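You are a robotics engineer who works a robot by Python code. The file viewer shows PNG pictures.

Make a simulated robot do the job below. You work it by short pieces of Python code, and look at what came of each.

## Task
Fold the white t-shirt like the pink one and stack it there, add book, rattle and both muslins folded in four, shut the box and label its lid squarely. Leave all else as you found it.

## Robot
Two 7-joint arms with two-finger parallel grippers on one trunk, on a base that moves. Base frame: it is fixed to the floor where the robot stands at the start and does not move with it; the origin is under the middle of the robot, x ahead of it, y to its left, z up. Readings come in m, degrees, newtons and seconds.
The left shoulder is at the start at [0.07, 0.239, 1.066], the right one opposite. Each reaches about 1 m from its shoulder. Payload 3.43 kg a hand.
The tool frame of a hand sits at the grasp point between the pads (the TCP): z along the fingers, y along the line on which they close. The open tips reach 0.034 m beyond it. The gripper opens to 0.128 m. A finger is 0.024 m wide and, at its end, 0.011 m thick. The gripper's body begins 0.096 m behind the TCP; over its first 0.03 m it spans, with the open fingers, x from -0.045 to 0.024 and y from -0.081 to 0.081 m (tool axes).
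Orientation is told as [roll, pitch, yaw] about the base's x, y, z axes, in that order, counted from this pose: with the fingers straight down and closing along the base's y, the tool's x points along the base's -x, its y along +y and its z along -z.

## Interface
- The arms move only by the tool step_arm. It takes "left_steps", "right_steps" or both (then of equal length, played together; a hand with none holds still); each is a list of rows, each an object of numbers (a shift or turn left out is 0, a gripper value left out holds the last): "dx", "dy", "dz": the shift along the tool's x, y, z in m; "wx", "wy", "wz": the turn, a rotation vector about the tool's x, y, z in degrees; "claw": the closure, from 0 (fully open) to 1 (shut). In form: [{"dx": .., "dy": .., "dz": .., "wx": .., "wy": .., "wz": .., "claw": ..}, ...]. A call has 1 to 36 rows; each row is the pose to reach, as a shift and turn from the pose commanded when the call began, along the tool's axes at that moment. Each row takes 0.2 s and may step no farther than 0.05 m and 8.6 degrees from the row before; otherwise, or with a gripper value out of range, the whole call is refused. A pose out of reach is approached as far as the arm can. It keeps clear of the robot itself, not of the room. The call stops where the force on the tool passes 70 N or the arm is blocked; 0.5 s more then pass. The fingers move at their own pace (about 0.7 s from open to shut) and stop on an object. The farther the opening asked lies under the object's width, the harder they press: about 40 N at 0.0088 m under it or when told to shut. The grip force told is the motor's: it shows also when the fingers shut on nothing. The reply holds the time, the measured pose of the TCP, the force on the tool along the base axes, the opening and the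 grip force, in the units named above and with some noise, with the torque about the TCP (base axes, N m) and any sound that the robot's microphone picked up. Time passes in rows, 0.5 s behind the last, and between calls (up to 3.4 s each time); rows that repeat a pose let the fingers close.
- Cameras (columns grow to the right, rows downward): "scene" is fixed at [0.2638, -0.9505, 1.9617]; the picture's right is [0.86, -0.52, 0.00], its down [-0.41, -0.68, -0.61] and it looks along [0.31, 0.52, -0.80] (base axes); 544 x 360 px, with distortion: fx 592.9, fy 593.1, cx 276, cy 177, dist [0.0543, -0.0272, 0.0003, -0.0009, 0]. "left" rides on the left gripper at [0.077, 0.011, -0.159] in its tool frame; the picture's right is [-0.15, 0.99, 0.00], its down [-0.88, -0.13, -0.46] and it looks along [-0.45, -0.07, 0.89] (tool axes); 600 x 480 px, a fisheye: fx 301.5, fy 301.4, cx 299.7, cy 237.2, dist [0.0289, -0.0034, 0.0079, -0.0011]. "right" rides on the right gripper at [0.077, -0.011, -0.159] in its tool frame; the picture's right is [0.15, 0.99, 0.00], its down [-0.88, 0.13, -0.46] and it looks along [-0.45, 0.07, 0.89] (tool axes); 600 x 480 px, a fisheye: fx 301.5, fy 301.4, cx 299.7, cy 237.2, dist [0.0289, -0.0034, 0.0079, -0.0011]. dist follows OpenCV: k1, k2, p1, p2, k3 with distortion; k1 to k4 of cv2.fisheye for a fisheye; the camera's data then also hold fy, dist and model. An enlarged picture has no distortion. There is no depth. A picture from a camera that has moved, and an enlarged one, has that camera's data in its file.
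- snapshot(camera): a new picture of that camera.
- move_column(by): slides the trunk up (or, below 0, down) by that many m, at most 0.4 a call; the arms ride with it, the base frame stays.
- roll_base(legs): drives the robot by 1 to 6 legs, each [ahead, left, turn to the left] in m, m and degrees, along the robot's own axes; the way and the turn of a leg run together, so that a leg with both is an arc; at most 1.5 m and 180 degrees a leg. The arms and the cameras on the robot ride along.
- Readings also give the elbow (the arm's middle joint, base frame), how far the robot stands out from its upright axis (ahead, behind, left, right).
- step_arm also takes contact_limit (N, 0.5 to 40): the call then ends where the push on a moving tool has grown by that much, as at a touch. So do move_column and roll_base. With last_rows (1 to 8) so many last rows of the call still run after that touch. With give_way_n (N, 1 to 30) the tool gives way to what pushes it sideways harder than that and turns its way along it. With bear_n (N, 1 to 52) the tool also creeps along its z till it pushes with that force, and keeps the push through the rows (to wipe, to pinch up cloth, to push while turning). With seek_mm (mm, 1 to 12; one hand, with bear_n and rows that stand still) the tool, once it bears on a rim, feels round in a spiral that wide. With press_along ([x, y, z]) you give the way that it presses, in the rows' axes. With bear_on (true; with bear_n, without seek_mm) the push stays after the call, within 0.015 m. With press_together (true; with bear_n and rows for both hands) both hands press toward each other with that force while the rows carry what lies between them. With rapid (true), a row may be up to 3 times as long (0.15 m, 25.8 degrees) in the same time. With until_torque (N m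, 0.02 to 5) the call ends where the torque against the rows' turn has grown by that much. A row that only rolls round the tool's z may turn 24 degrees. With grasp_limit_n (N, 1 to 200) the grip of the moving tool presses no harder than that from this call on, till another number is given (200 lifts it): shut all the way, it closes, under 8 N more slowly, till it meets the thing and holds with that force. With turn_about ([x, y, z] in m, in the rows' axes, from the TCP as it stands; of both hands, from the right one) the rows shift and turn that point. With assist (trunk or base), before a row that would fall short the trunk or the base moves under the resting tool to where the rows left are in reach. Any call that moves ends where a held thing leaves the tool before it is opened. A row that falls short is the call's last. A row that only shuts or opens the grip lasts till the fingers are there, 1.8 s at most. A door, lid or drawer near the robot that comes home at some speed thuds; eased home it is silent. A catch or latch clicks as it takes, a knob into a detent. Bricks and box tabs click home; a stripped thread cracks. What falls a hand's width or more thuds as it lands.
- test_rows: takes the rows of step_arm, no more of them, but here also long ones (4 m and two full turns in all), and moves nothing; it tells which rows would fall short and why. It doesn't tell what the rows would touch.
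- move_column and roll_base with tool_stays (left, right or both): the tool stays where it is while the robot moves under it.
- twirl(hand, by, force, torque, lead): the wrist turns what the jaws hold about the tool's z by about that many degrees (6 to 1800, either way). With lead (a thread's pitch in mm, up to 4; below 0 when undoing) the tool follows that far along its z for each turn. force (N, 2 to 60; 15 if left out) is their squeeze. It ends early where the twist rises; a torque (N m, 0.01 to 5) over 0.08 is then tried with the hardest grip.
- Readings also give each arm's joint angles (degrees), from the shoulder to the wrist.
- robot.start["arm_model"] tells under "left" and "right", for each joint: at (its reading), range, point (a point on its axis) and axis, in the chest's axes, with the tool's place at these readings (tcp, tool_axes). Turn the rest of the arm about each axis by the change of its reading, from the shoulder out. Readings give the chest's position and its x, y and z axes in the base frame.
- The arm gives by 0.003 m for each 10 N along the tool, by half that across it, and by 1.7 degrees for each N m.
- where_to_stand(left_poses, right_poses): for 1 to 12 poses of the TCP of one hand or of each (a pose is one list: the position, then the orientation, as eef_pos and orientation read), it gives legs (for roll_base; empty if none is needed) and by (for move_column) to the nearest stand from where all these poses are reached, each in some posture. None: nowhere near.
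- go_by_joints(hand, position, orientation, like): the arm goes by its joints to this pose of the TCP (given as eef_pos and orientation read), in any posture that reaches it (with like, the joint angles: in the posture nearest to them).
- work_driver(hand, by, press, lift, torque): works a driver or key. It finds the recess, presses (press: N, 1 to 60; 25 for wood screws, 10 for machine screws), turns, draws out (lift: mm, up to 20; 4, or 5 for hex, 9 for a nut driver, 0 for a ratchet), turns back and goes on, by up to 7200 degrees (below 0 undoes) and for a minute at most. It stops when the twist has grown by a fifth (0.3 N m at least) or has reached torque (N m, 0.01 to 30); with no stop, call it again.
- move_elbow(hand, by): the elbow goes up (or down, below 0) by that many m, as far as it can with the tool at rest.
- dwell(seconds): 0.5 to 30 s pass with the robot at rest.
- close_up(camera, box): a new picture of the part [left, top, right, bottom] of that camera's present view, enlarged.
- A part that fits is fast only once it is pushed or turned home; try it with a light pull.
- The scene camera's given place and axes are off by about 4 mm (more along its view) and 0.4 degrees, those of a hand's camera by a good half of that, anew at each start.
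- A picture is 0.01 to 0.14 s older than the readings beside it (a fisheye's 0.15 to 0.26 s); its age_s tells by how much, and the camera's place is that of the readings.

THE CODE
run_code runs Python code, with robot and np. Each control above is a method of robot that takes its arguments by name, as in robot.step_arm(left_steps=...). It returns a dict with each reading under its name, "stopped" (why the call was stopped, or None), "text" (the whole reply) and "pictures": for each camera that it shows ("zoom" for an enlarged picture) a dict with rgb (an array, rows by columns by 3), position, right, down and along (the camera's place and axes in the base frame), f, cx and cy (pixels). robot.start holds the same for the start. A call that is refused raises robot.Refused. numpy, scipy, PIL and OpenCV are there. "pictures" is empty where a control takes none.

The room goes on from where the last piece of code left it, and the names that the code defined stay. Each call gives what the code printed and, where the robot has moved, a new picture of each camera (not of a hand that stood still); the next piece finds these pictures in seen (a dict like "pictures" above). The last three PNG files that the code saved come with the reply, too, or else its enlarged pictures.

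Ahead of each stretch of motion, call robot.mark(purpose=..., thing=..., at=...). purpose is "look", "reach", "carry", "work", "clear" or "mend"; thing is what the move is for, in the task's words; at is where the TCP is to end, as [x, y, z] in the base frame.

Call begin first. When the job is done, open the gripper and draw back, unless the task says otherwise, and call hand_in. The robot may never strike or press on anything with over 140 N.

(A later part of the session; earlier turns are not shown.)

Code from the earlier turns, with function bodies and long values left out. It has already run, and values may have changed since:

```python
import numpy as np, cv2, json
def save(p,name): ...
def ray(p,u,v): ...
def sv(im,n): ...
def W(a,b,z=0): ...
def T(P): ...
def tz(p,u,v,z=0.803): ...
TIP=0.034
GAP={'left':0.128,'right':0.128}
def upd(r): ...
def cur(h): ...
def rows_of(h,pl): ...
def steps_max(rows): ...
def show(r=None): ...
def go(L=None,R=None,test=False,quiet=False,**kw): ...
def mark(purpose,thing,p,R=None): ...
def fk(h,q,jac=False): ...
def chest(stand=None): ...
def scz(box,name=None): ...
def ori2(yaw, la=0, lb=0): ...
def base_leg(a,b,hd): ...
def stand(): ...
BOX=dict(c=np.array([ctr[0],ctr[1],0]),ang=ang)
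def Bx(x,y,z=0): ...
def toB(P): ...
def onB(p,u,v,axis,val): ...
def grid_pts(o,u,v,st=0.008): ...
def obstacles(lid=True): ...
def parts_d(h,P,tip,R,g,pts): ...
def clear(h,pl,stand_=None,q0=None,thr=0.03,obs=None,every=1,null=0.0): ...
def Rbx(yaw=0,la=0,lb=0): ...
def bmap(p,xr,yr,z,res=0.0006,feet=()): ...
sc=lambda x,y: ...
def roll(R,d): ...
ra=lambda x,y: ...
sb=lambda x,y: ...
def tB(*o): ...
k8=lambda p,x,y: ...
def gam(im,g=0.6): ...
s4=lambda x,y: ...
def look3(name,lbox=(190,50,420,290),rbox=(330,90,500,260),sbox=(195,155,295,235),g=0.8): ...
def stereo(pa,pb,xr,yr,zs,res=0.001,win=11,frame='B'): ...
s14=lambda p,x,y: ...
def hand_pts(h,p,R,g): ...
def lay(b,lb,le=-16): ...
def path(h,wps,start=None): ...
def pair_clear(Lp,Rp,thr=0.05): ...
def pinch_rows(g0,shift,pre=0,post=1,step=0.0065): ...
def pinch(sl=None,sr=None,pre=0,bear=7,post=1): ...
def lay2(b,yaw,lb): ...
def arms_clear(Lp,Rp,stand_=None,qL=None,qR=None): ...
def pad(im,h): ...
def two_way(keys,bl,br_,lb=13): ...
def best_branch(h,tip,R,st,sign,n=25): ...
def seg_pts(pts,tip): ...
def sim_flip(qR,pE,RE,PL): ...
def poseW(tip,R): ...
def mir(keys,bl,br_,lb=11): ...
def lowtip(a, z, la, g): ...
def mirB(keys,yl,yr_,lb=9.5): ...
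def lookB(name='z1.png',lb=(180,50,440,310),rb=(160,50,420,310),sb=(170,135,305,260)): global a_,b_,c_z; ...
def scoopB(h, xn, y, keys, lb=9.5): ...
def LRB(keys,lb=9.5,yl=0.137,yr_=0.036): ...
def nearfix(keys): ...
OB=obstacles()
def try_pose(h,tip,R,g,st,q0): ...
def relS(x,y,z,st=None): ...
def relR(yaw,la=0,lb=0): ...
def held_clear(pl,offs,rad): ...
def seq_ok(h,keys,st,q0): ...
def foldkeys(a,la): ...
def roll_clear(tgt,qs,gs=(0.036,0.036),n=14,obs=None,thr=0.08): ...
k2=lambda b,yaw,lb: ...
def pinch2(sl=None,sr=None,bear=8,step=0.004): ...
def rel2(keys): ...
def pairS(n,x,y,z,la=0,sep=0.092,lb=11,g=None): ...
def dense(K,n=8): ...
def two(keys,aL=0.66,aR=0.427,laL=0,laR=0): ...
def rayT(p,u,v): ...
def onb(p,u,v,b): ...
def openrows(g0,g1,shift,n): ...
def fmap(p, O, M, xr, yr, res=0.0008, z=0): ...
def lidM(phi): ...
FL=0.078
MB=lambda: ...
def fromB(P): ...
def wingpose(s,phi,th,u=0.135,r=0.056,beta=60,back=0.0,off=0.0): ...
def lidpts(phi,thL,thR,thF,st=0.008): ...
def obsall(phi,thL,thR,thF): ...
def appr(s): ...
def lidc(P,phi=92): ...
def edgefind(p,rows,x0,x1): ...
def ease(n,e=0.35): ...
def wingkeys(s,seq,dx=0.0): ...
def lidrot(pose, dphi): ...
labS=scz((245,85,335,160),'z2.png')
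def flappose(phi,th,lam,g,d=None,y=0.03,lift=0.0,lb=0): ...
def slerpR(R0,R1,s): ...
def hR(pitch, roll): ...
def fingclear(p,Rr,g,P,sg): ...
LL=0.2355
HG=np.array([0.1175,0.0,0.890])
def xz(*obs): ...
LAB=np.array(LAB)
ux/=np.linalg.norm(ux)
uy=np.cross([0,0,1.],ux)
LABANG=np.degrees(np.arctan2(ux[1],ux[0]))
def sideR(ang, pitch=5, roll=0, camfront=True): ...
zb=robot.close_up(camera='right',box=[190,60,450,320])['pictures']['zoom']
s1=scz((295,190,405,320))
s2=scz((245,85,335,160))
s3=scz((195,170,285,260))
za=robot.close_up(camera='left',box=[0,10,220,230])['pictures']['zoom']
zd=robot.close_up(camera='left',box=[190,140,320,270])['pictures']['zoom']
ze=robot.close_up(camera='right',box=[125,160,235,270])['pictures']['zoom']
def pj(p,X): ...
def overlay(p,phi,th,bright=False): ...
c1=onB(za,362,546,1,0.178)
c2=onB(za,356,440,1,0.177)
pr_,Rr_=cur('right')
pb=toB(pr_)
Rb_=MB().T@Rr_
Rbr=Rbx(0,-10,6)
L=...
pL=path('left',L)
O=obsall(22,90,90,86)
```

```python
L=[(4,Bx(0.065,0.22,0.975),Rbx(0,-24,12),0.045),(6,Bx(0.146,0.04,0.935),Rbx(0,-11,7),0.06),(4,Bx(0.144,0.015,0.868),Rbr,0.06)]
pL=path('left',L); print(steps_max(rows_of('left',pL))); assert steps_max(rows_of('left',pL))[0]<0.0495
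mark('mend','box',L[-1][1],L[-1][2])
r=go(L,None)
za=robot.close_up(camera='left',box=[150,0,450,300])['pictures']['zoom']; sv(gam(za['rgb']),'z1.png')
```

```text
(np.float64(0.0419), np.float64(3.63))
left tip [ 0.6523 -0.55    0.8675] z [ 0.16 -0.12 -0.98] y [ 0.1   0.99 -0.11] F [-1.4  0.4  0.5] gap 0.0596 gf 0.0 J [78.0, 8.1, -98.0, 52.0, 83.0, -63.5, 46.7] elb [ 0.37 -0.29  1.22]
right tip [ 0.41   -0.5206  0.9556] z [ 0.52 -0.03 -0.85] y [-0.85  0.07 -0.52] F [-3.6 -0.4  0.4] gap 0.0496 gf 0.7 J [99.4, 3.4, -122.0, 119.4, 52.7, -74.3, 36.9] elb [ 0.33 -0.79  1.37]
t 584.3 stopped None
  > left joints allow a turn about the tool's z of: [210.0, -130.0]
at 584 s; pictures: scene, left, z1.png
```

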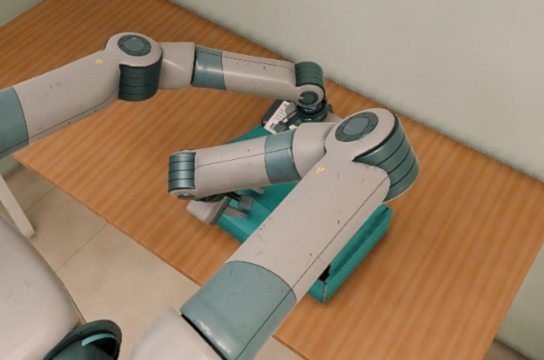

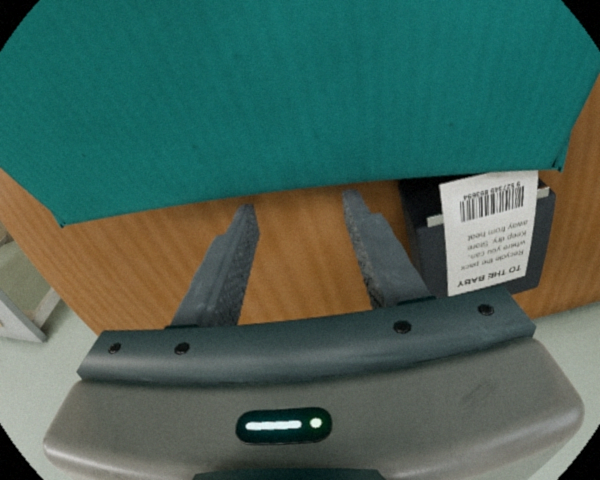

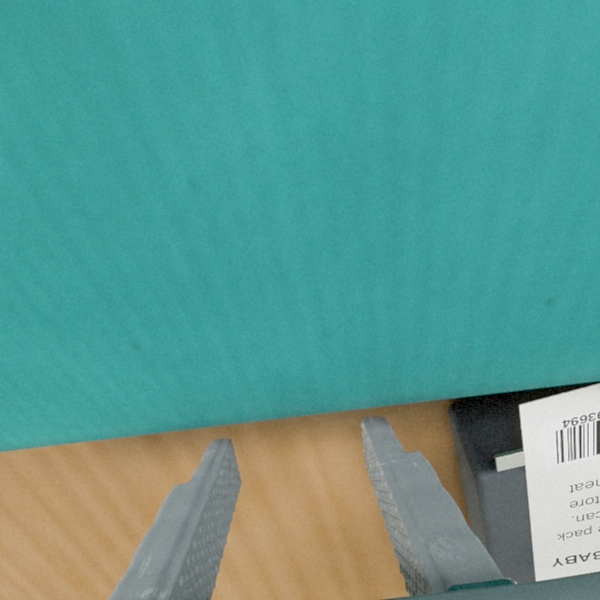

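```python
PL5=seen['left']
print([onB(PL5,*uv,2,0.891) for uv in[(62,225),(150,209),(250,193),(350,182),(430,176),(561,169)]])
zl=robot.close_up(camera='left',box=[420,150,580,310])['pictures']['zoom']; save(zl,'z1.png')
m1=bmap(PL5,(0.08,0.27),(-0.02,0.24),0.876,0.0004); sv(m1,'m.png')
for g in(.05,.053,.056): print(g,flappose(23,105,30,g,y=0.025)[2],toB(flappose(23,105,30,g,y=0.025)[0]))
print(toB(cur('right')[0]),toB(cur('left')[0]))
```

```text
[array([ 0.1164, -0.1831,  0.891 ]), array([ 0.1159, -0.0821,  0.891 ]), array([ 0.1148, -0.0087,  0.891 ]), array([0.1148, 0.0496, 0.891 ]), array([0.115 , 0.0957, 0.891 ]), array([0.114 , 0.1886, 0.891 ])]
0.05 0.04034700557023149 [-0.08377931  0.025       0.95429005]
0.053 0.042827430531376345 [-0.08282548  0.025       0.95258376]
0.056 0.045307855492521205 [-0.08187165  0.025       0.95087748]
[-0.10012409  0.02429539  0.95564911] [0.14378417 0.01380713 0.86752268]
at 584 s; pictures: z1.png, m.png
```

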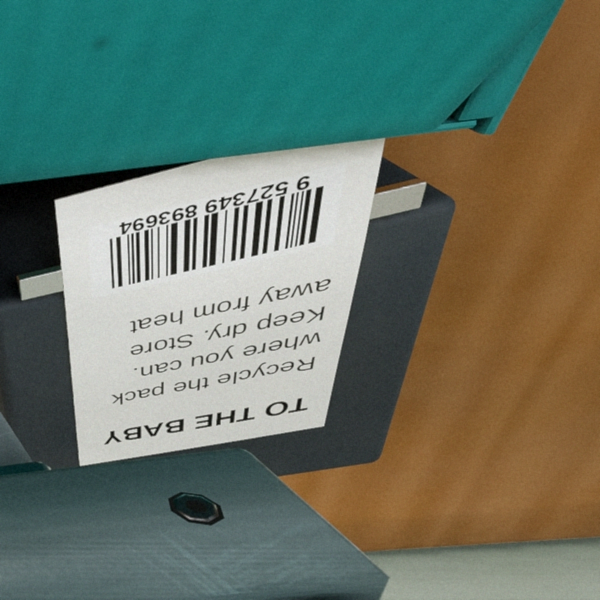

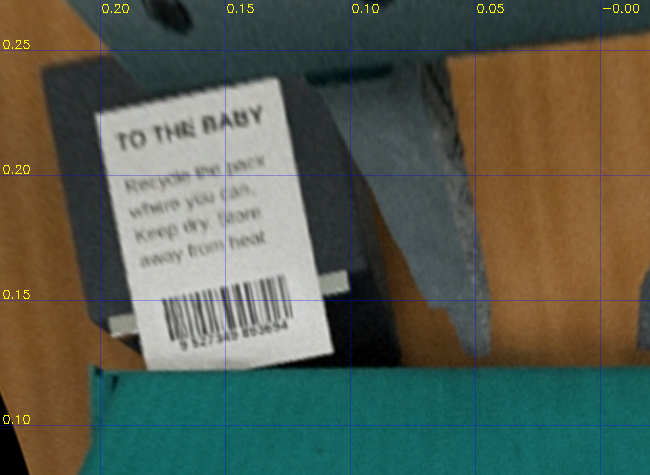

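```python
BOX['c']=fromB([-0.0035,0,0]); OB.update(obstacles(lid=False))
pl0,Rl0=cur('left'); pr0,Rr0=cur('right'); ex=MB()[:,0]
print(toB(pl0),toB(pr0))
PULL=0.045
pl1=pl0+ex*((0.1335-PULL)-toB(pl0)[0])
pr1,Rr1,_=flappose(24,105,30,0.053,y=0.0243); pr1=pr1+ex*(-PULL+0.0015)
GAP['right']=0.05
L=[(2,pl0-0.012*ex,None,None),(8,pl1,None,None)]
R=[(2,pr0,None,None),(8,pr1,Rr1,0.0525)]
print(toB(pl1),toB(pr1))
mark('mend','box',pl1,Rl0)
r=go(L,R); print([l for l in r['text'].split('\n') if 'torque' in l or 'sound' in l])
BOX['c']=fromB([-PULL,0,0]); OB.update(obstacles(lid=False))
zb=robot.close_up(camera='right',box=[190,60,450,320])['pictures']['zoom']; s1=scz((280,190,400,330)); s3=scz((165,150,285,260))
sv(np.hstack([overlay(zb,23,105),pad(overlay(s1,23,105),600),pad(overlay(s3,23,105),600)]),'z1.png'); sv(np.hstack([zb['rgb'],pad(s1['rgb'],600),pad(s3['rgb'],600)]),'z2.png')
```

```text
[0.14728417 0.01380713 0.86752268] [-0.09662409  0.02429539  0.95564911]
[0.0885     0.01380713 0.86752268] [-0.12551312  0.0243      0.95591543]
left tip [ 0.5977 -0.5447  0.8702] z [ 0.17 -0.12 -0.98] y [ 0.1   0.99 -0.1 ] F [ 8.4 -0.4  2.4] gap 0.0596 gf 0.0 J [78.7, 14.4, -99.4, 70.3, 77.1, -64.5, 60.4] elb [ 0.37 -0.24  1.23]
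right tip [ 0.3795 -0.5177  0.9557] z [ 0.49 -0.04 -0.87] y [-0.87  0.07 -0.49] F [-6.8 -0.7  2.3] gap 0.0536 gf 2.0 J [99.0, 2.7, -120.9, 122.7, 54.2, -76.4, 39.2] elb [ 0.33 -0.78  1.37]
t 586.9 stopped None
  > left joints allow a turn about the tool's z of: [230.0, -110.0]
  > right joints allow a turn about the tool's z of: [170.0, -130.0]
['left_torque: [0.13, -0.25, 0.03]', 'right_torque: [0.09, 0.22, 0.05]']
at 587 s; pictures: scene, right, left, z1.png, z2.png
```

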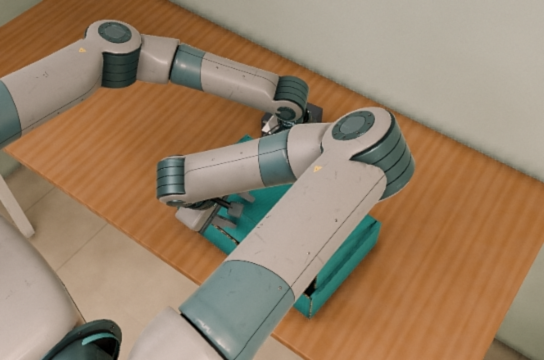

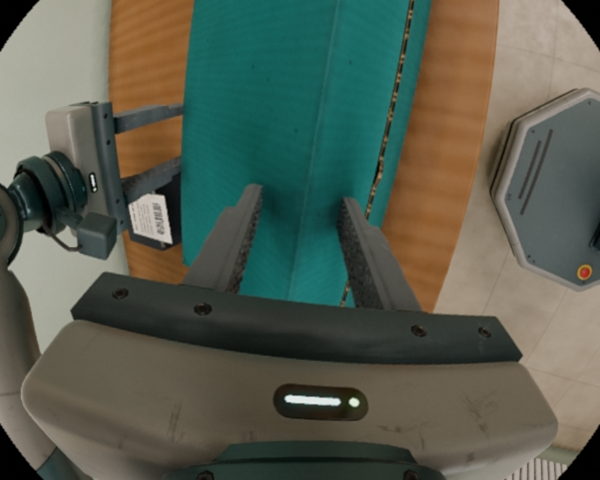

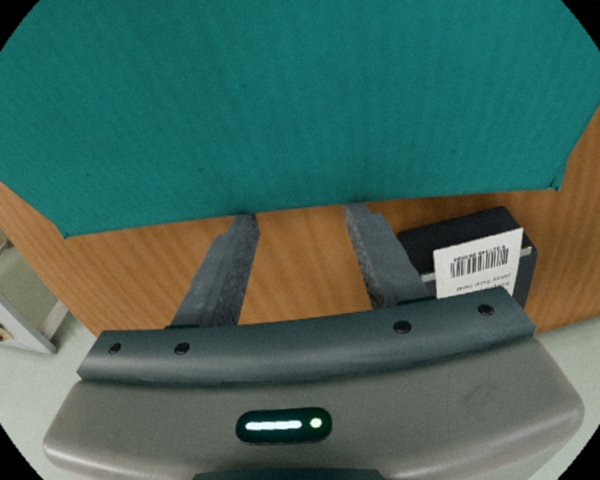

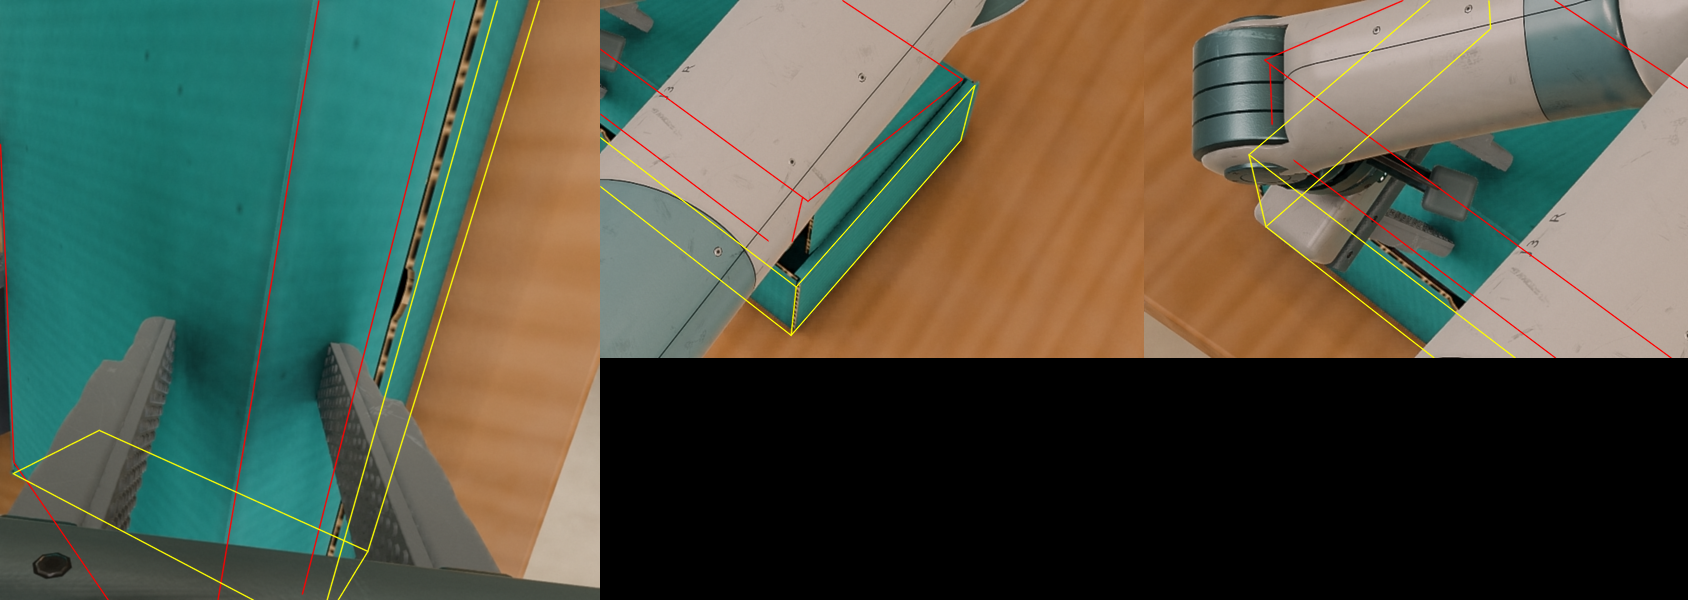

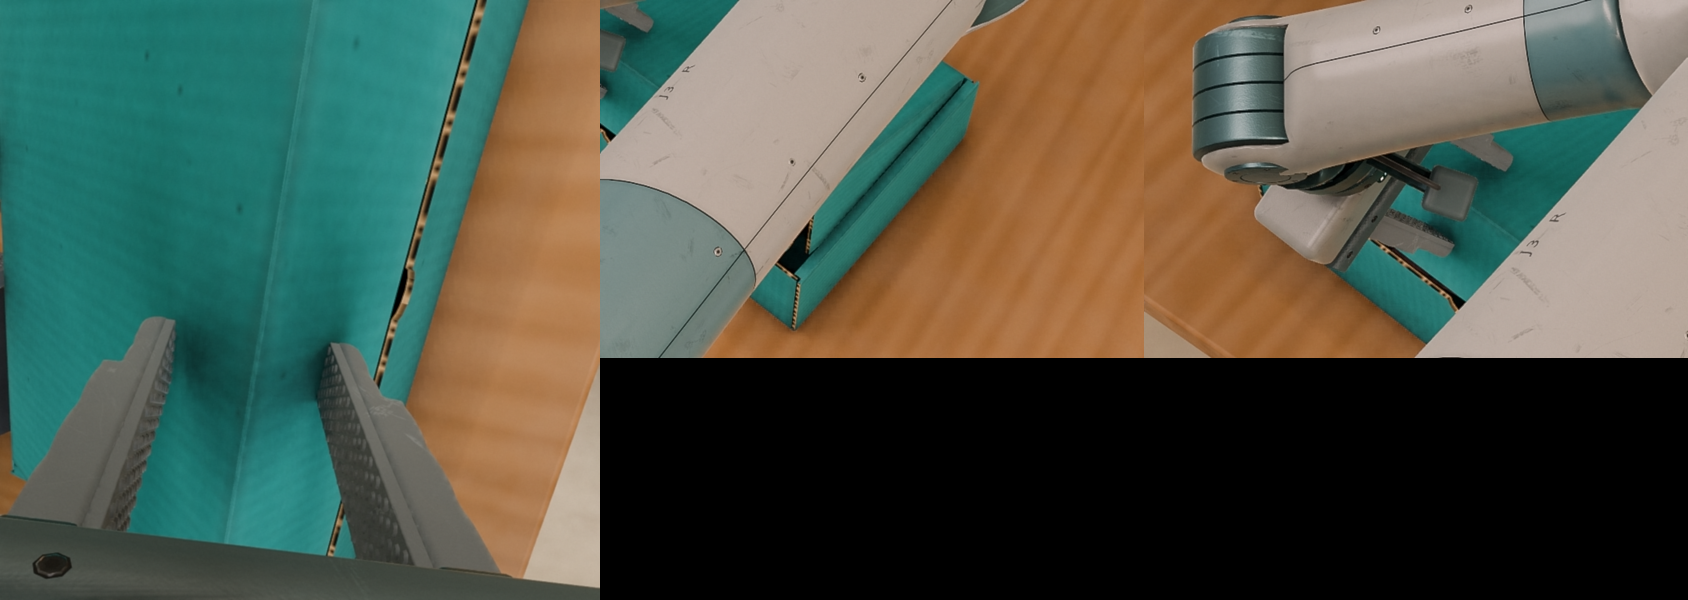

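```python
BOX['c']=fromB([0.0035,0,0]); OB.update(obstacles(lid=False))
pr0,Rr0=cur('right')
mark('work','box lid front flap',pr0+0.006*ex,Rr0)
r=go(None,[(3,pr0+0.0062*ex,None,None)])
zb=robot.close_up(camera='right',box=[190,60,450,320])['pictures']['zoom']; s3=scz((195,200,265,260))
sv(np.hstack([overlay(zb,22,106),zb['rgb'],pad(s3['rgb'],600)]),'z1.png'); print(toB(cur('right')[0]),toB(cur('left')[0]))
```

```text
left tip [ 0.5977 -0.5447  0.8702] z [ 0.17 -0.12 -0.98] y [ 0.1   0.99 -0.1 ] F [ 8.9 -0.7  2.2] gap 0.0596 gf 0.0 J [78.7, 14.4, -99.4, 70.3, 77.1, -64.5, 60.4] elb [ 0.37 -0.24  1.23]
right tip [ 0.384  -0.518   0.9558] z [ 0.49 -0.04 -0.87] y [-0.87  0.07 -0.49] F [-8.3  0.5  1.3] gap 0.054 gf 2.7 J [99.1, 2.9, -120.8, 122.0, 54.5, -75.9, 38.2] elb [ 0.33 -0.78  1.37]
t 587.8 stopped None
  > right joints allow a turn about the tool's z of: [170.0, -130.0]
[-0.08122462  0.02488048  0.95584969] [0.1339577  0.01492001 0.87022511]
at 588 s; pictures: scene, right, z1.png
```

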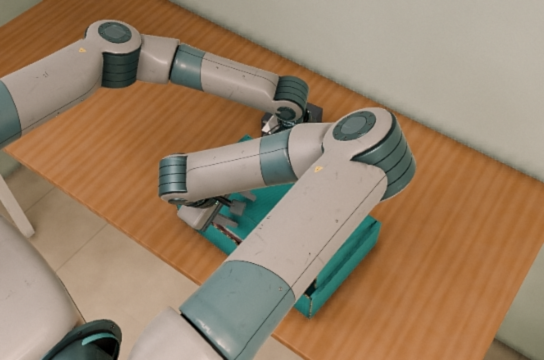

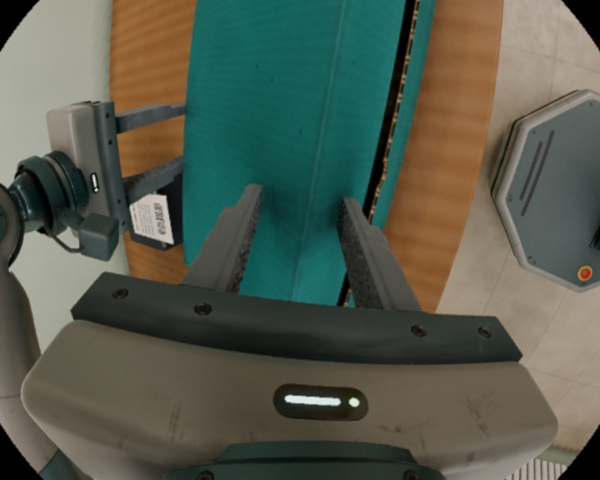

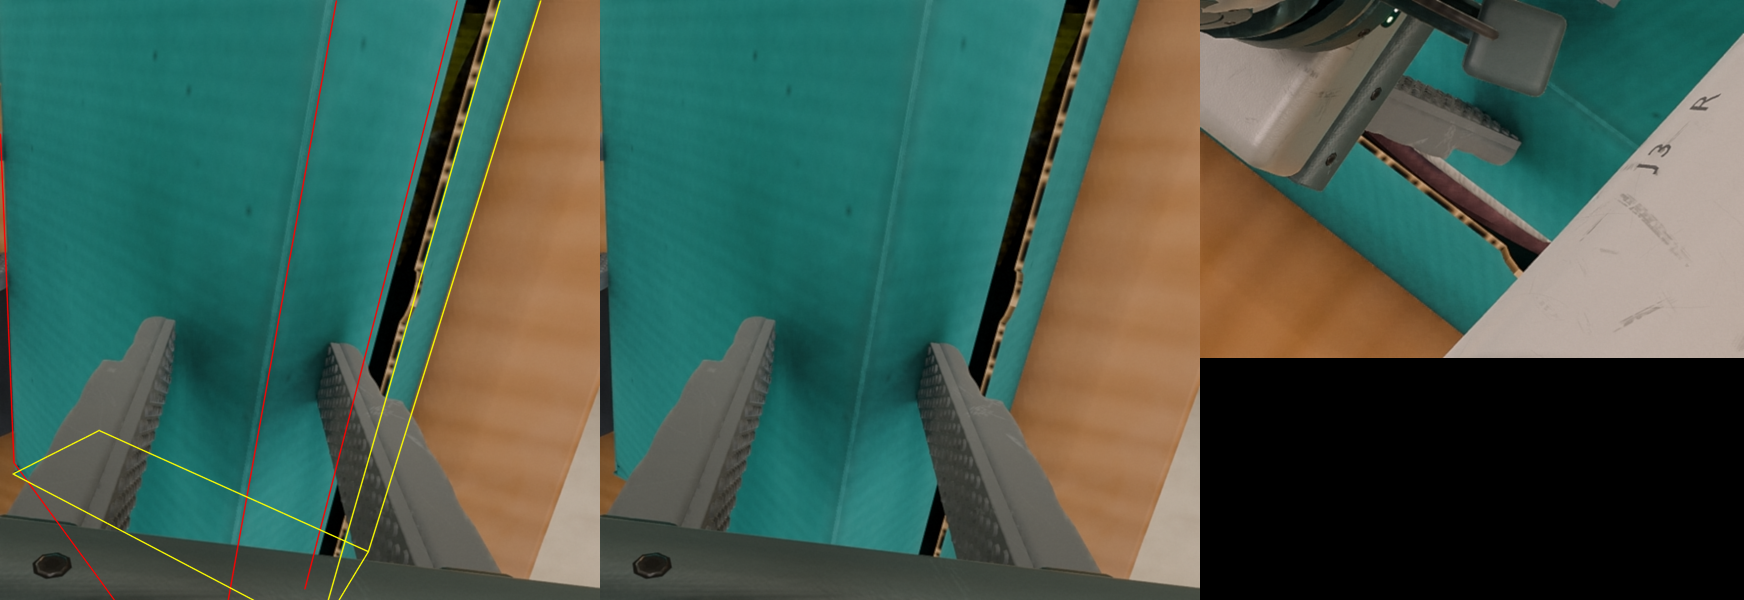

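```python
pr0,Rr0=cur('right'); ez=np.array([0,0,1.])
R=[(3,pr0-0.002*ex-0.0166*ez,None,None),(3,pr0-0.006*ex-0.034*ez,None,None)]
mark('work','box lid',R[-1][1],Rr0)
r=go(None,R,contact_limit=12)
zb=robot.close_up(camera='right',box=[190,60,450,320])['pictures']['zoom']; s1=scz((280,190,400,330))
sv(np.hstack([zb['rgb'],pad(s1['rgb'],600)]),'z1.png'); print(toB(cur('right')[0]),toB(cur('left')[0]))
```

```text
left tip [ 0.5968 -0.5448  0.8702] z [ 0.17 -0.12 -0.98] y [ 0.1   0.99 -0.1 ] F [ 6.6 -0.4  2.3] gap 0.0596 gf 0.1 J [78.8, 14.4, -99.4, 70.4, 77.1, -64.6, 60.5] elb [ 0.37 -0.24  1.23]
right tip [ 0.3802 -0.518   0.9218] z [ 0.5  -0.04 -0.87] y [-0.87  0.07 -0.5 ] F [-6.   0.4  1.9] gap 0.0525 gf 2.2 J [95.8, 1.8, -123.8, 120.8, 50.0, -75.8, 40.6] elb [ 0.33 -0.78  1.34]
t 590.3 stopped None
  > right joints allow a turn about the tool's z of: [190.0, -240.0]
[-0.08501503  0.02449616  0.92179615] [0.13298218 0.01470024 0.87021461]
at 590 s; pictures: scene, right, z1.png
```

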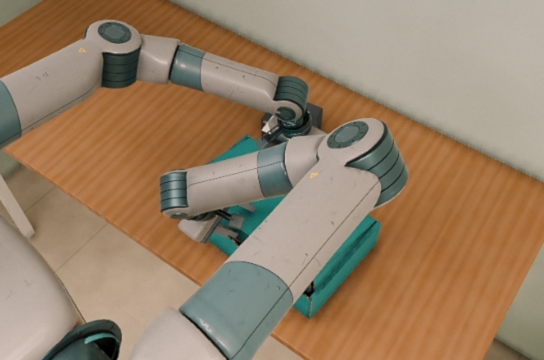

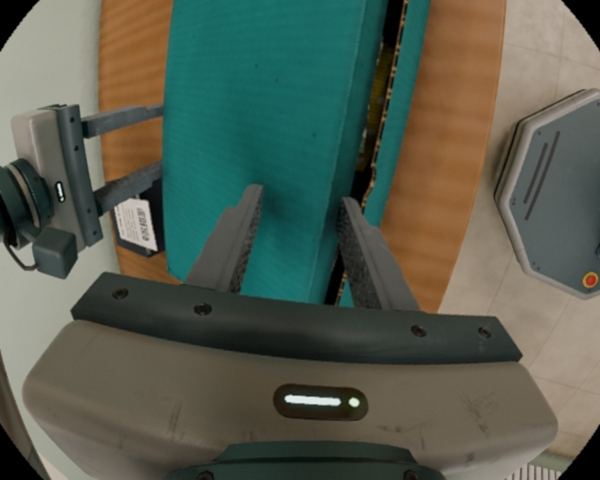

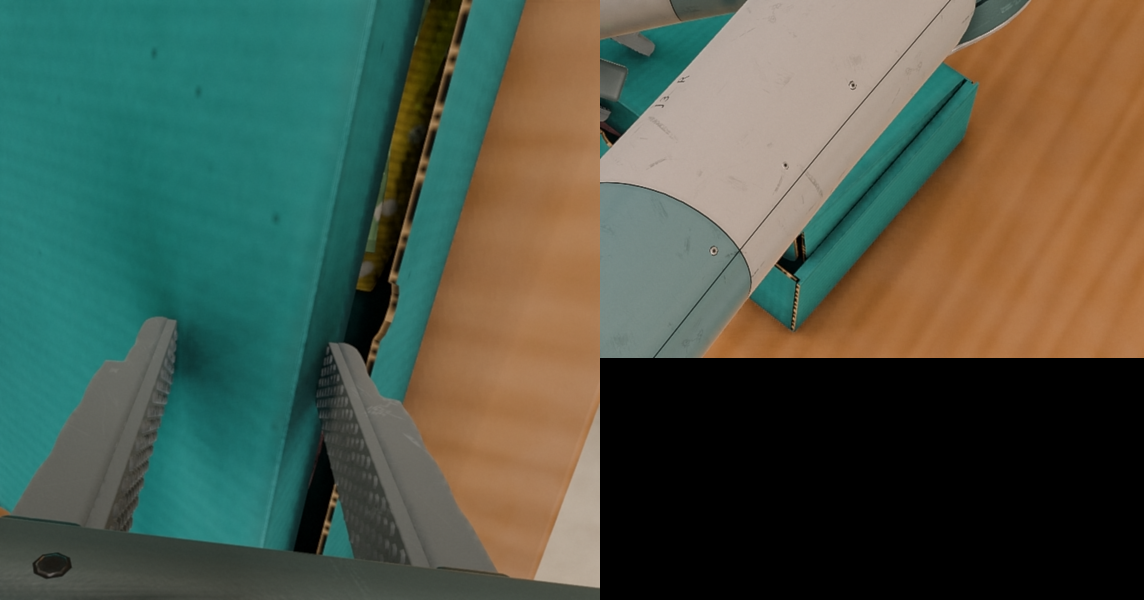

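```python
def raycirc(p,u,v,c,rad,far=False):
    o,d=ray(p,u,v); o=toB(T(o))[[0,2]]; d=(T(d)@MB())[[0,2]]; d/=np.linalg.norm(d); b=d@(o-c); q=b*b-((o-c)@(o-c)-rad*rad)
    if q<0: return None
    return [(o+d*(-b+s*np.sqrt(q))).round(4) for s in(-1,1)]
h2=HG[[0,2]]
print('wall',onB(zb,418,190,2,0.889)); cc=raycirc(zb,331,200,h2,0.237); print('crease',cc, np.degrees(np.arctan2(cc[0][1]-h2[1],h2[0]-cc[0][0])))
print('edge',raycirc(zb,376,200,cc[0],0.078))
pr_,Rr_=cur('right'); pb=toB(pr_); Rb_=MB().T@Rr_
print('A inner',pb+Rb_[:,1]*0.02625,'B inner',pb-Rb_[:,1]*0.02625)
sv(np.hstack([overlay(zb,15,112),pad(overlay(s1,15,112),600)]),'z1.png')
```

```text
wall [-0.1215 -0.0411  0.889 ]
crease [array([-0.1133,  0.9437]), array([-0.0177,  0.6953])] 13.097917626760294
edge [array([-0.1467,  1.0142]), array([-0.1015,  0.8666])]
A inner [-0.10779391  0.02451465  0.90875067] B inner [-0.06223615  0.02447767  0.93484164]
at 590 s; pictures: z1.png
```

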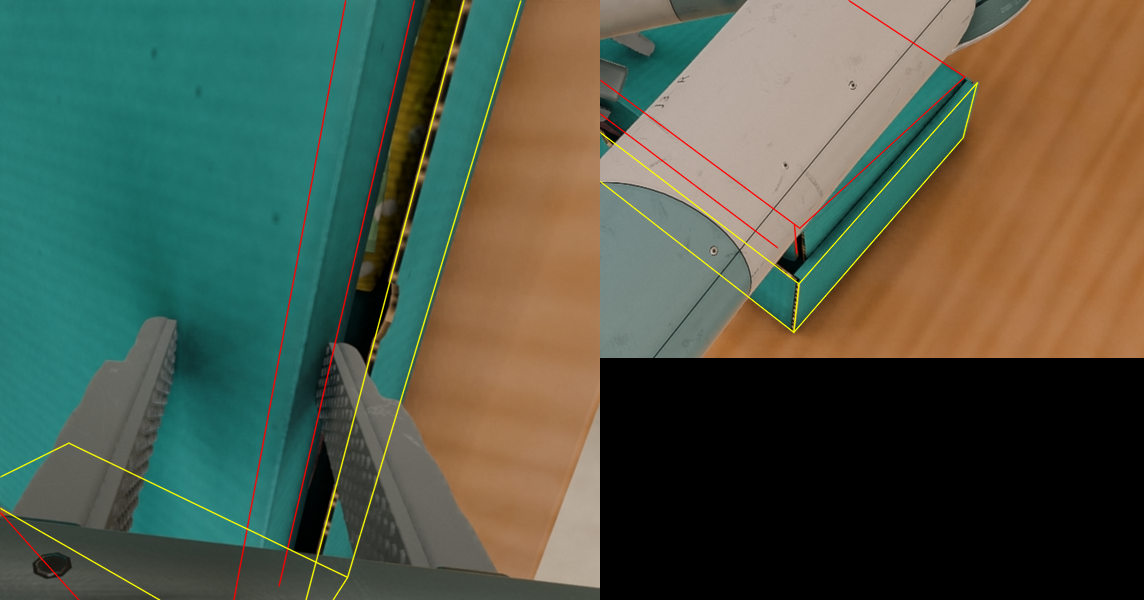

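```python
def Bpose(bx,bz,lam,g,y=0.0245):
    l=np.radians(lam); return Bx(bx-g/2*np.cos(l),y,bz-g/2*np.sin(l)),Rbx(90,-lam,0),g
GAP['right']=0.0525
R=[(2,*Bpose(-0.064,0.9325,18,0.064)),(2,*Bpose(-0.068,0.918,7,0.072)),(2,*Bpose(-0.073,0.901,1,0.075)),(2,*Bpose(-0.075,0.8895,0,0.075))]
go(None,R,test=True)
mark('work','box lid',R[-1][1],R[-1][2])
r=go(None,R,contact_limit=16); print([l for l in r['text'].split('\n') if 'torque' in l or 'sound' in l])
zb=robot.close_up(camera='right',box=[190,60,450,320])['pictures']['zoom']; s1=scz((280,190,400,330))
sv(np.hstack([zb['rgb'],pad(s1['rgb'],600)]),'z1.png'); print(toB(cur('right')[0]),toB(cur('left')[0]))
```

```text
{'right_steps': (8, (np.float64(0.0068), np.float64(5.9)))}
every row is in reach
left tip [ 0.594  -0.5456  0.8676] z [ 0.16 -0.12 -0.98] y [ 0.1   0.99 -0.1 ] F [-0.7 -0.6  0.1] gap 0.0596 gf 0.1 J [78.3, 14.4, -99.6, 70.6, 76.9, -64.3, 60.9] elb [ 0.37 -0.24  1.23]
right tip [ 0.357  -0.5165  0.8901] z [ 0.01 -0.   -1.  ] y [-1.    0.08 -0.01] F [ 0.7 -1.3  4.5] gap 0.0755 gf 0.6 J [92.6, 6.7, -118.6, 104.5, 84.2, -62.3, 8.0] elb [ 0.33 -0.81  1.32]
t 592.5 stopped None
  > right joints allow a turn about the tool's z of: [170.0, -180.0]
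['left_torque: [0.17, -0.11, 0.06]', 'right_torque: [0.33, -0.18, -0.02]']
[-0.10825657  0.02426447  0.8901015 ] [0.13033343 0.01369688 0.86759996]
at 593 s; pictures: scene, right, z1.png
```

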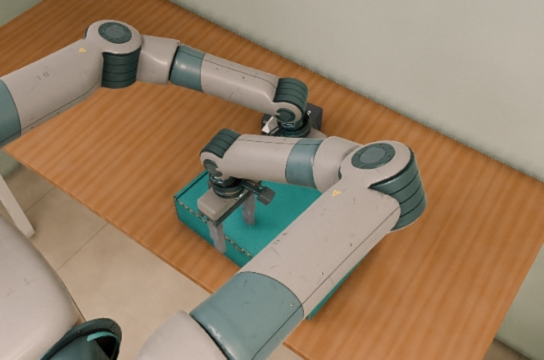

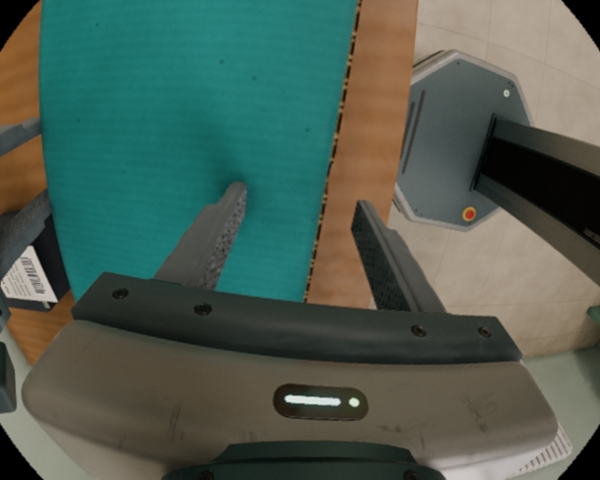

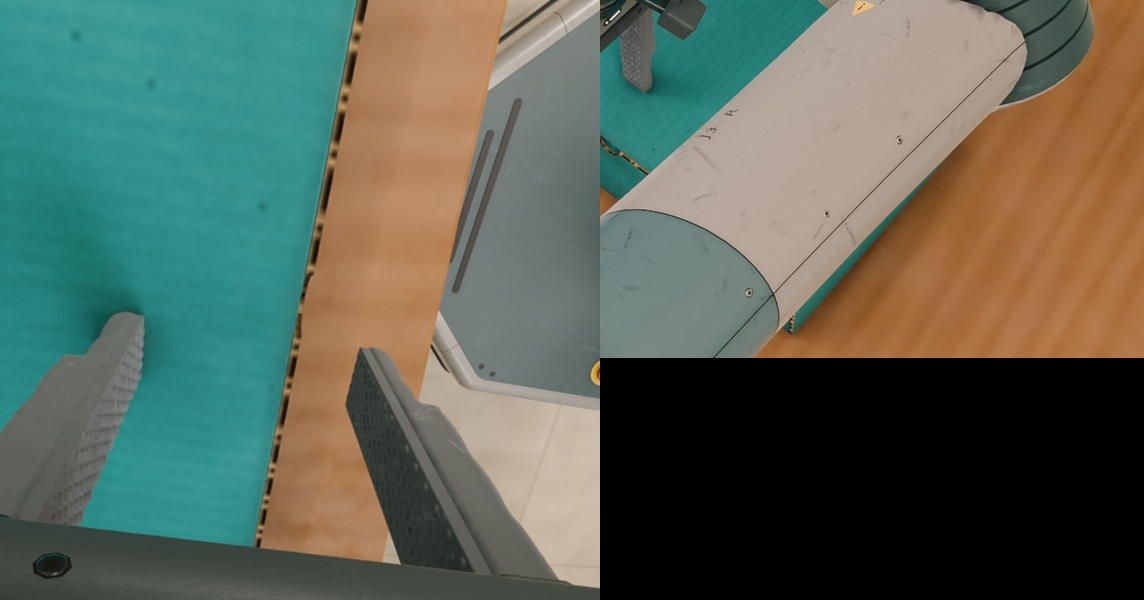

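```python
pr0,Rr0=cur('right')
mark('work','box lid',pr0-0.003*ez,Rr0)
r=go(None,[(3,pr0-0.0045*ez,None,None)],contact_limit=7); print([l for l in r['text'].split('\n') if 'torque' in l or 'sound' in l])
s3=scz((165,150,285,275),'z1.png')
```

```text
left tip [ 0.594  -0.5457  0.8677] z [ 0.16 -0.12 -0.98] y [ 0.1   0.99 -0.1 ] F [-0.9 -0.6  0.1] gap 0.0596 gf 0.1 J [78.4, 14.4, -99.6, 70.6, 76.9, -64.3, 60.8] elb [ 0.37 -0.24  1.23]
right tip [ 0.357  -0.5164  0.8856] z [ 0.01 -0.   -1.  ] y [-1.    0.08 -0.01] F [ 1.2 -0.2  4.1] gap 0.0759 gf 1.2 J [92.1, 6.5, -118.8, 104.4, 83.6, -62.1, 8.3] elb [ 0.33 -0.81  1.32]
t 593.5 stopped None
  > right joints allow a turn about the tool's z of: [170.0, -180.0]
['left_torque: [0.16, -0.08, 0.04]', 'right_torque: [0.12, -0.31, -0.05]']
at 594 s; pictures: scene, right, z1.png
```

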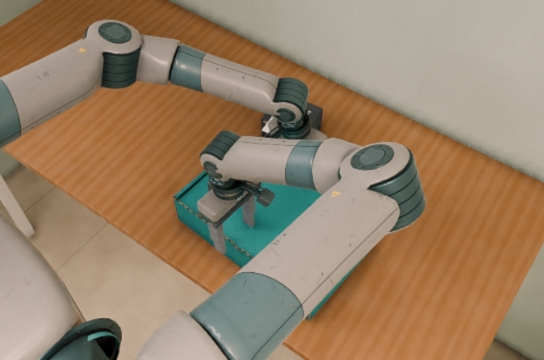

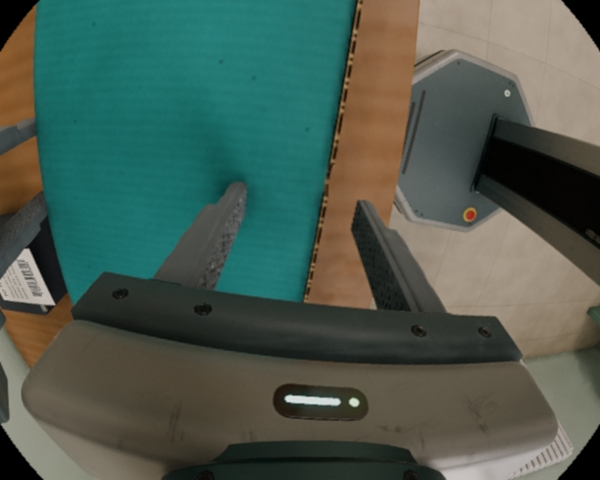

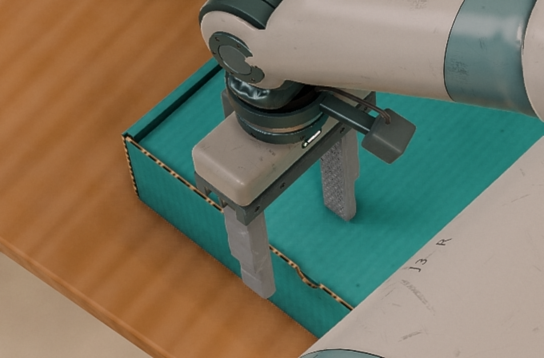

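```python
BOX['c']=fromB([-0.0025,0,0]); OB.update(obstacles(lid=False))
OB['top']=fromB(grid_pts((-.12,-.19,.891),(.24,0,0),(0,.38,0),0.01))
def labrect(z=0.876):
    return np.array([LAB[3]+a*(LAB[2]-LAB[3])+b*(LAB[0]-LAB[3]) for a in np.linspace(0,1,12) for b in np.linspace(0,1,16)])
# dispenser: 0.11 x 0.115 block whose front is 0.031 behind the label's free edge
d0=(LAB[2]+LAB[3])/2+0.031*ux; d0[2]=0.8
OB['disp']=np.vstack([grid_pts(d0-0.06*uy+[0,0,.074],0.11*ux,0.12*uy)]+[grid_pts(d0-0.06*uy+k*ux,0.12*uy,(0,0,.074)) for k in(0,.11)]+[grid_pts(d0+k*uy,0.11*ux,(0,0,.074)) for k in(-.06,.06)]+[grid_pts(d0-0.05*uy-0.007*ux+[0,0,.074],0.007*ux,0.1*uy,0.003)])
OB['table']=grid_pts((.258,-.9,.8),(.7,0,0),(0,1.3,0),0.015)
pl0,Rl0=cur('left'); pr0,Rr0=cur('right')
L=[(3,pl0+0.006*ex+0.065*ez,Rbx(0,-9,10),0.05),(6,(0.52,-0.37,0.99),ori2(0,-3,40),0.03)]
R=[(3,pr0+0.05*ez,Rbx(90,-1,-2),0.07),(6,(0.34,-0.72,1.0),Rbx(90,-3,-12),0.02)]
pL=path('left',L);pR=path('right',R); print(steps_max(rows_of('left',pL)),steps_max(rows_of('right',pR)))
qL=clear('left',pL,thr=0.04);qR=clear('right',pR,thr=0.04);arms_clear(pL,pR)
go(L,R,test=True)
tg2=(-0.02,-0.365,-10.0); st2=(*tg2,1.316)
roll_clear(tg2,(qL,qR),(0.03,0.02),thr=0.08)
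def fkT(h,q,st):
    c,Rc=chest(st); p,Rr,pp=fk(h,np.array(q,float)); Rw=Rc@Rr; return Rc@p+c+TIP*Rw[:,2],Rw
sL=fkT('left',qL,st2); sR=fkT('right',qR,st2); print(sL[0],sR[0])
pk=LAB[3]+0.0115*ux-0.018*uy; Rk=sideR(LABANG,5)
L2=[(5,pk+0.085*uy+0.035*ez-0.005*ux,sideR(LABANG-3,20),0.026),(4,pk+0.045*uy+0.004*ez,Rk,0.026),(3,pk,Rk,0.026)]
p2=path('left',L2,(*sL,0.03)); q=clear('left',p2,st2,qL,thr=0.04)
q=clear('left',p2,st2,qL,thr=0.04,null=0.1)
```

```text
(np.float64(0.0471), np.float64(5.07)) (np.float64(0.0489), np.float64(1.7))
left ikerr 0.0 margin(deg,joint,row) (38, 2, 1) qend [ 71.  53. -81.  94. 108. -56.  35.] elb [0.26 0.02 1.23] | {'walls-fing': (0.004, 1), 'top-fing': (0.002, 1)}
right ikerr 0.0 margin(deg,joint,row) (19, 4, 9) qend [ 104.   46. -119.  125.   87.  -57.  -14.] elb [ 0.19 -1.06  1.38] | {'walls-fing': (0.025, 1), 'top-fing': (0.01, 1)}
arm-arm (0.025, 'Lhand', 'body', 1)
{'left_steps': (9, (np.float64(0.0471), np.float64(5.07))), 'right_steps': (9, (np.float64(0.0489), np.float64(1.7)))}
every row is in reach
roll {}
[ 0.64365854 -0.28126858  0.98978285] [ 0.43709515 -0.61630158  0.99897206]
left ikerr 0.0001 margin(deg,joint,row) (14, 5, 9) qend [ 35.  33. -54.  66. 148. -50. -19.] elb [0.35 0.03 1.02] | {'disp-fing': (0.007, 12), 'table-body': (0.016, 12), 'table-wrist': (0.038, 12)}
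left ikerr 0.0 margin(deg,joint,row) (38, 2, 12) qend [ 23.  15.  -9.  66. 103. -72.  -1.] elb [ 0.29 -0.07  0.95] | {'disp-fing': (0.007, 12), 'table-body': (0.016, 12), 'table-wrist': (0.037, 12)}
at 594 s; pictures: scene
```

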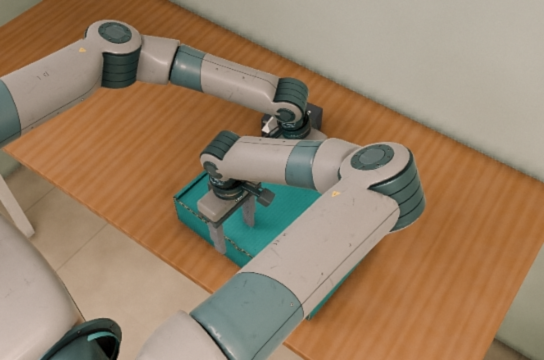

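```python
mark('clear','box',L[-1][1],L[-1][2])
r=go(L,R); print([l for l in r['text'].split('\n') if 'sound' in l])
s3=scz((160,120,400,330),'z1.png')
```

```text
left tip [ 0.52   -0.3701  0.9904] z [ 0.04 -0.64 -0.76] y [ 0.04  0.77 -0.64] F [-0.4  0.3  0.4] gap 0.0296 gf 0.1 J [72.0, 53.6, -81.3, 95.0, 108.6, -55.9, 34.8] elb [0.25 0.03 1.24]
right tip [ 0.3403 -0.7203  0.9988] z [ 0.06  0.2  -0.98] y [-1.    0.07 -0.05] F [-0.6 -1.8  0.7] gap 0.0396 gf 0.2 J [104.6, 45.7, -118.3, 125.6, 87.9, -57.3, -14.0] elb [ 0.19 -1.06  1.38]
t 596.2 stopped None
  > left joints allow a turn about the tool's z of: [210.0, -170.0]
  > right joints allow a turn about the tool's z of: [180.0, -150.0]
[]
at 597 s; pictures: scene, right, left, z1.png
```

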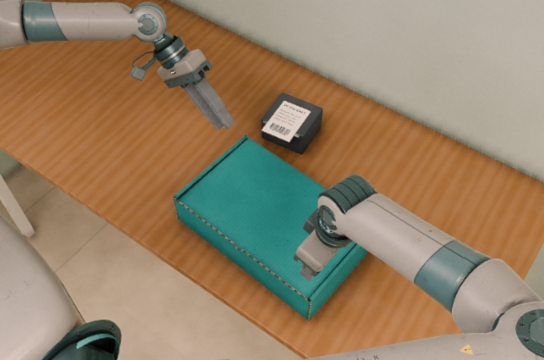

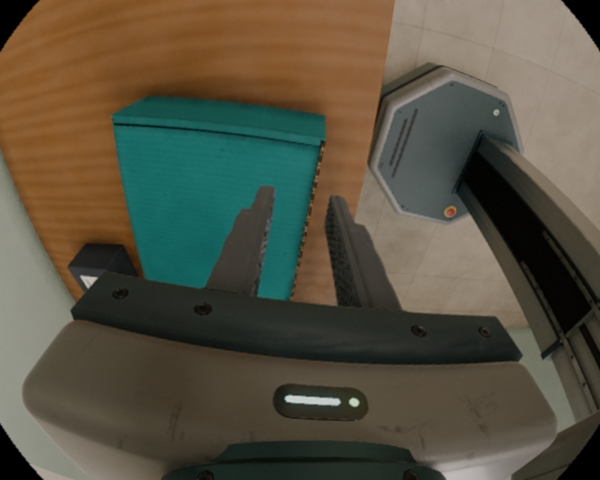

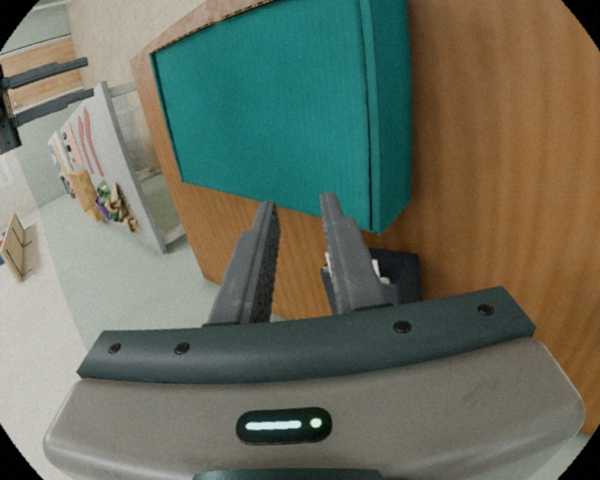

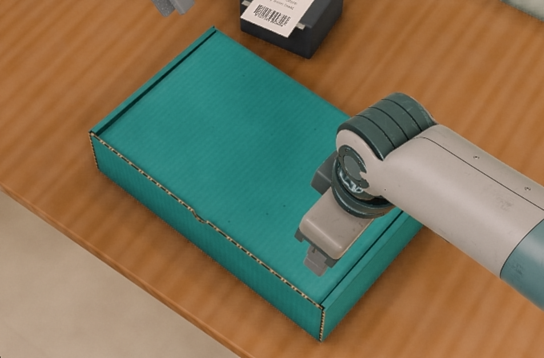

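```python
m1=bmap(seen['left'],(-0.15,0.15),(-0.22,0.22),0.889,0.0007); m2=bmap(seen['right'],(-0.15,0.15),(-0.22,0.22),0.889,0.0007); m3=bmap(seen['scene'],(-0.15,0.15),(-0.22,0.22),0.889,0.0007)
sv(np.hstack([m1,m2,m3]),'m.png')
labS2=scz((245,85,335,160))
mark('reach','label',pk,Rk)
r=upd(robot.roll_base(legs=[base_leg(*tg2)])); show(r); print(stand())
```

```text
left tip [ 0.6441 -0.2767  0.9911] z [-0.01 -0.64 -0.76] y [ 0.09  0.76 -0.64] F [-0.  -0.1 -0.2] gap 0.0296 gf 0.1 J [72.0, 53.6, -81.3, 95.0, 108.6, -56.0, 34.8] elb [0.41 0.14 1.24]
right tip [ 0.4386 -0.6135  0.9991] z [ 0.07  0.2  -0.98] y [-0.99  0.15 -0.05] F [-0.2 -1.2  0.6] gap 0.0218 gf 0.2 J [104.6, 45.7, -118.3, 125.5, 88.3, -57.5, -14.2] elb [ 0.26 -0.95  1.38]
t 599.4 stopped None
(array([-0.025, -0.357]), -9.6, 1.3167)
at 599 s; pictures: scene, right, left, m.png
```

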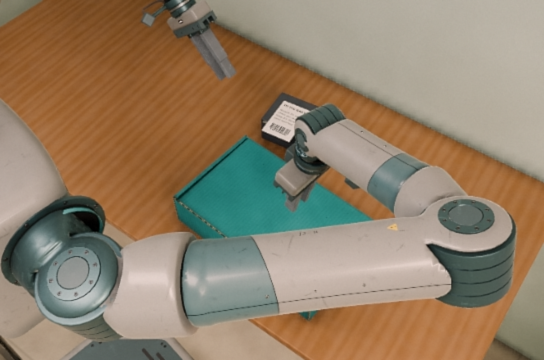

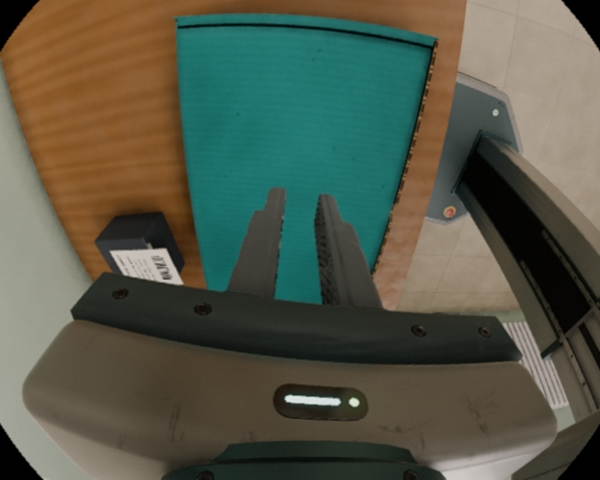

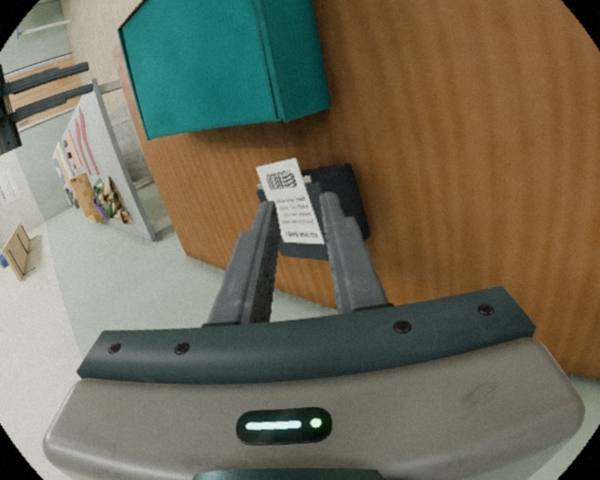

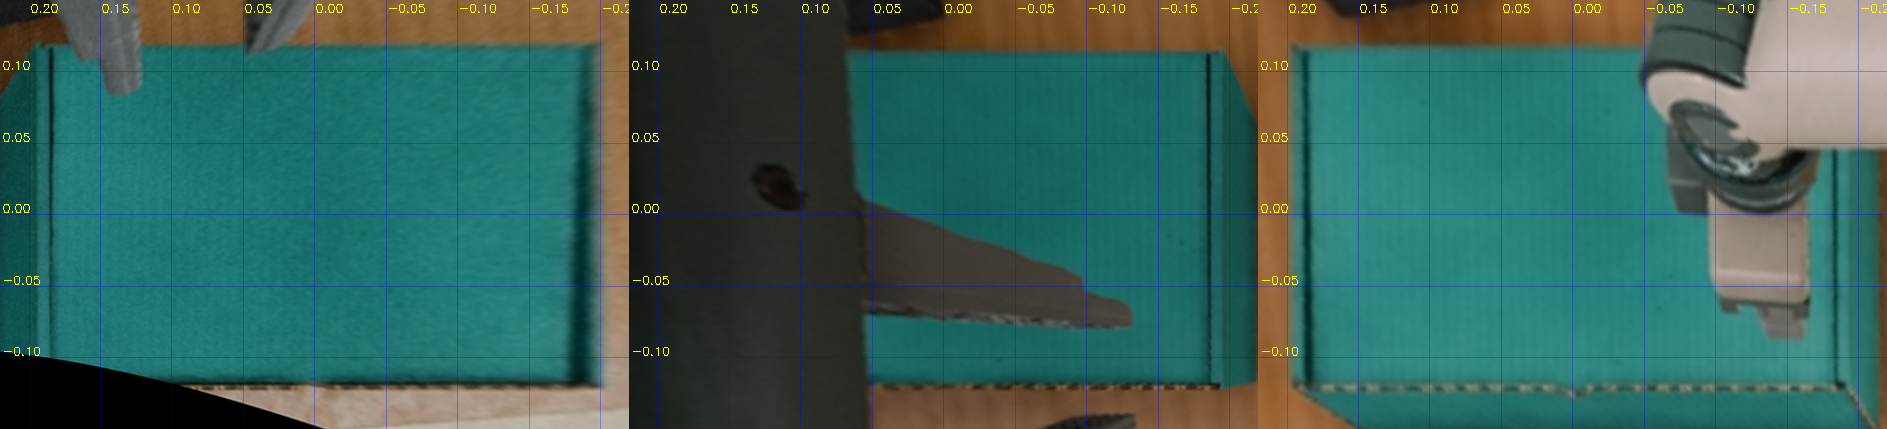

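```python
BOX['c']=fromB([-0.0015,0,0]); OB.update({'walls':obstacles(lid=False)['walls']}); OB['top']=fromB(grid_pts((-.12,-.19,.891),(.24,0,0),(0,.38,0),0.01))
la_=robot.close_up(camera='left',box=[240,140,370,270])['pictures']['zoom']; lb_=robot.close_up(camera='right',box=[90,200,200,310])['pictures']['zoom']
def pjT(p,X):
    d=W(*X)-np.array(p['position']); z=d@np.array(p['along']); return np.array([p['cx']+p['f']*(d@np.array(p['right']))/z,p['cy']+p['f']*(d@np.array(p['down']))/z])
def drawpts(p,Ps,br=False):
    im=np.ascontiguousarray(gam(p['rgb']) if br else p['rgb'].copy())
    for X in Ps: cv2.drawMarker(im,tuple(int(round(v)) for v in pjT(p,X)),(255,0,0),0,12,1)
    return im
sv(np.hstack([drawpts(la_,LAB),drawpts(lb_,LAB),pad(drawpts(labS2,LAB),600)]),'z1.png')
```

```text
at 599 s; pictures: z1.png
```

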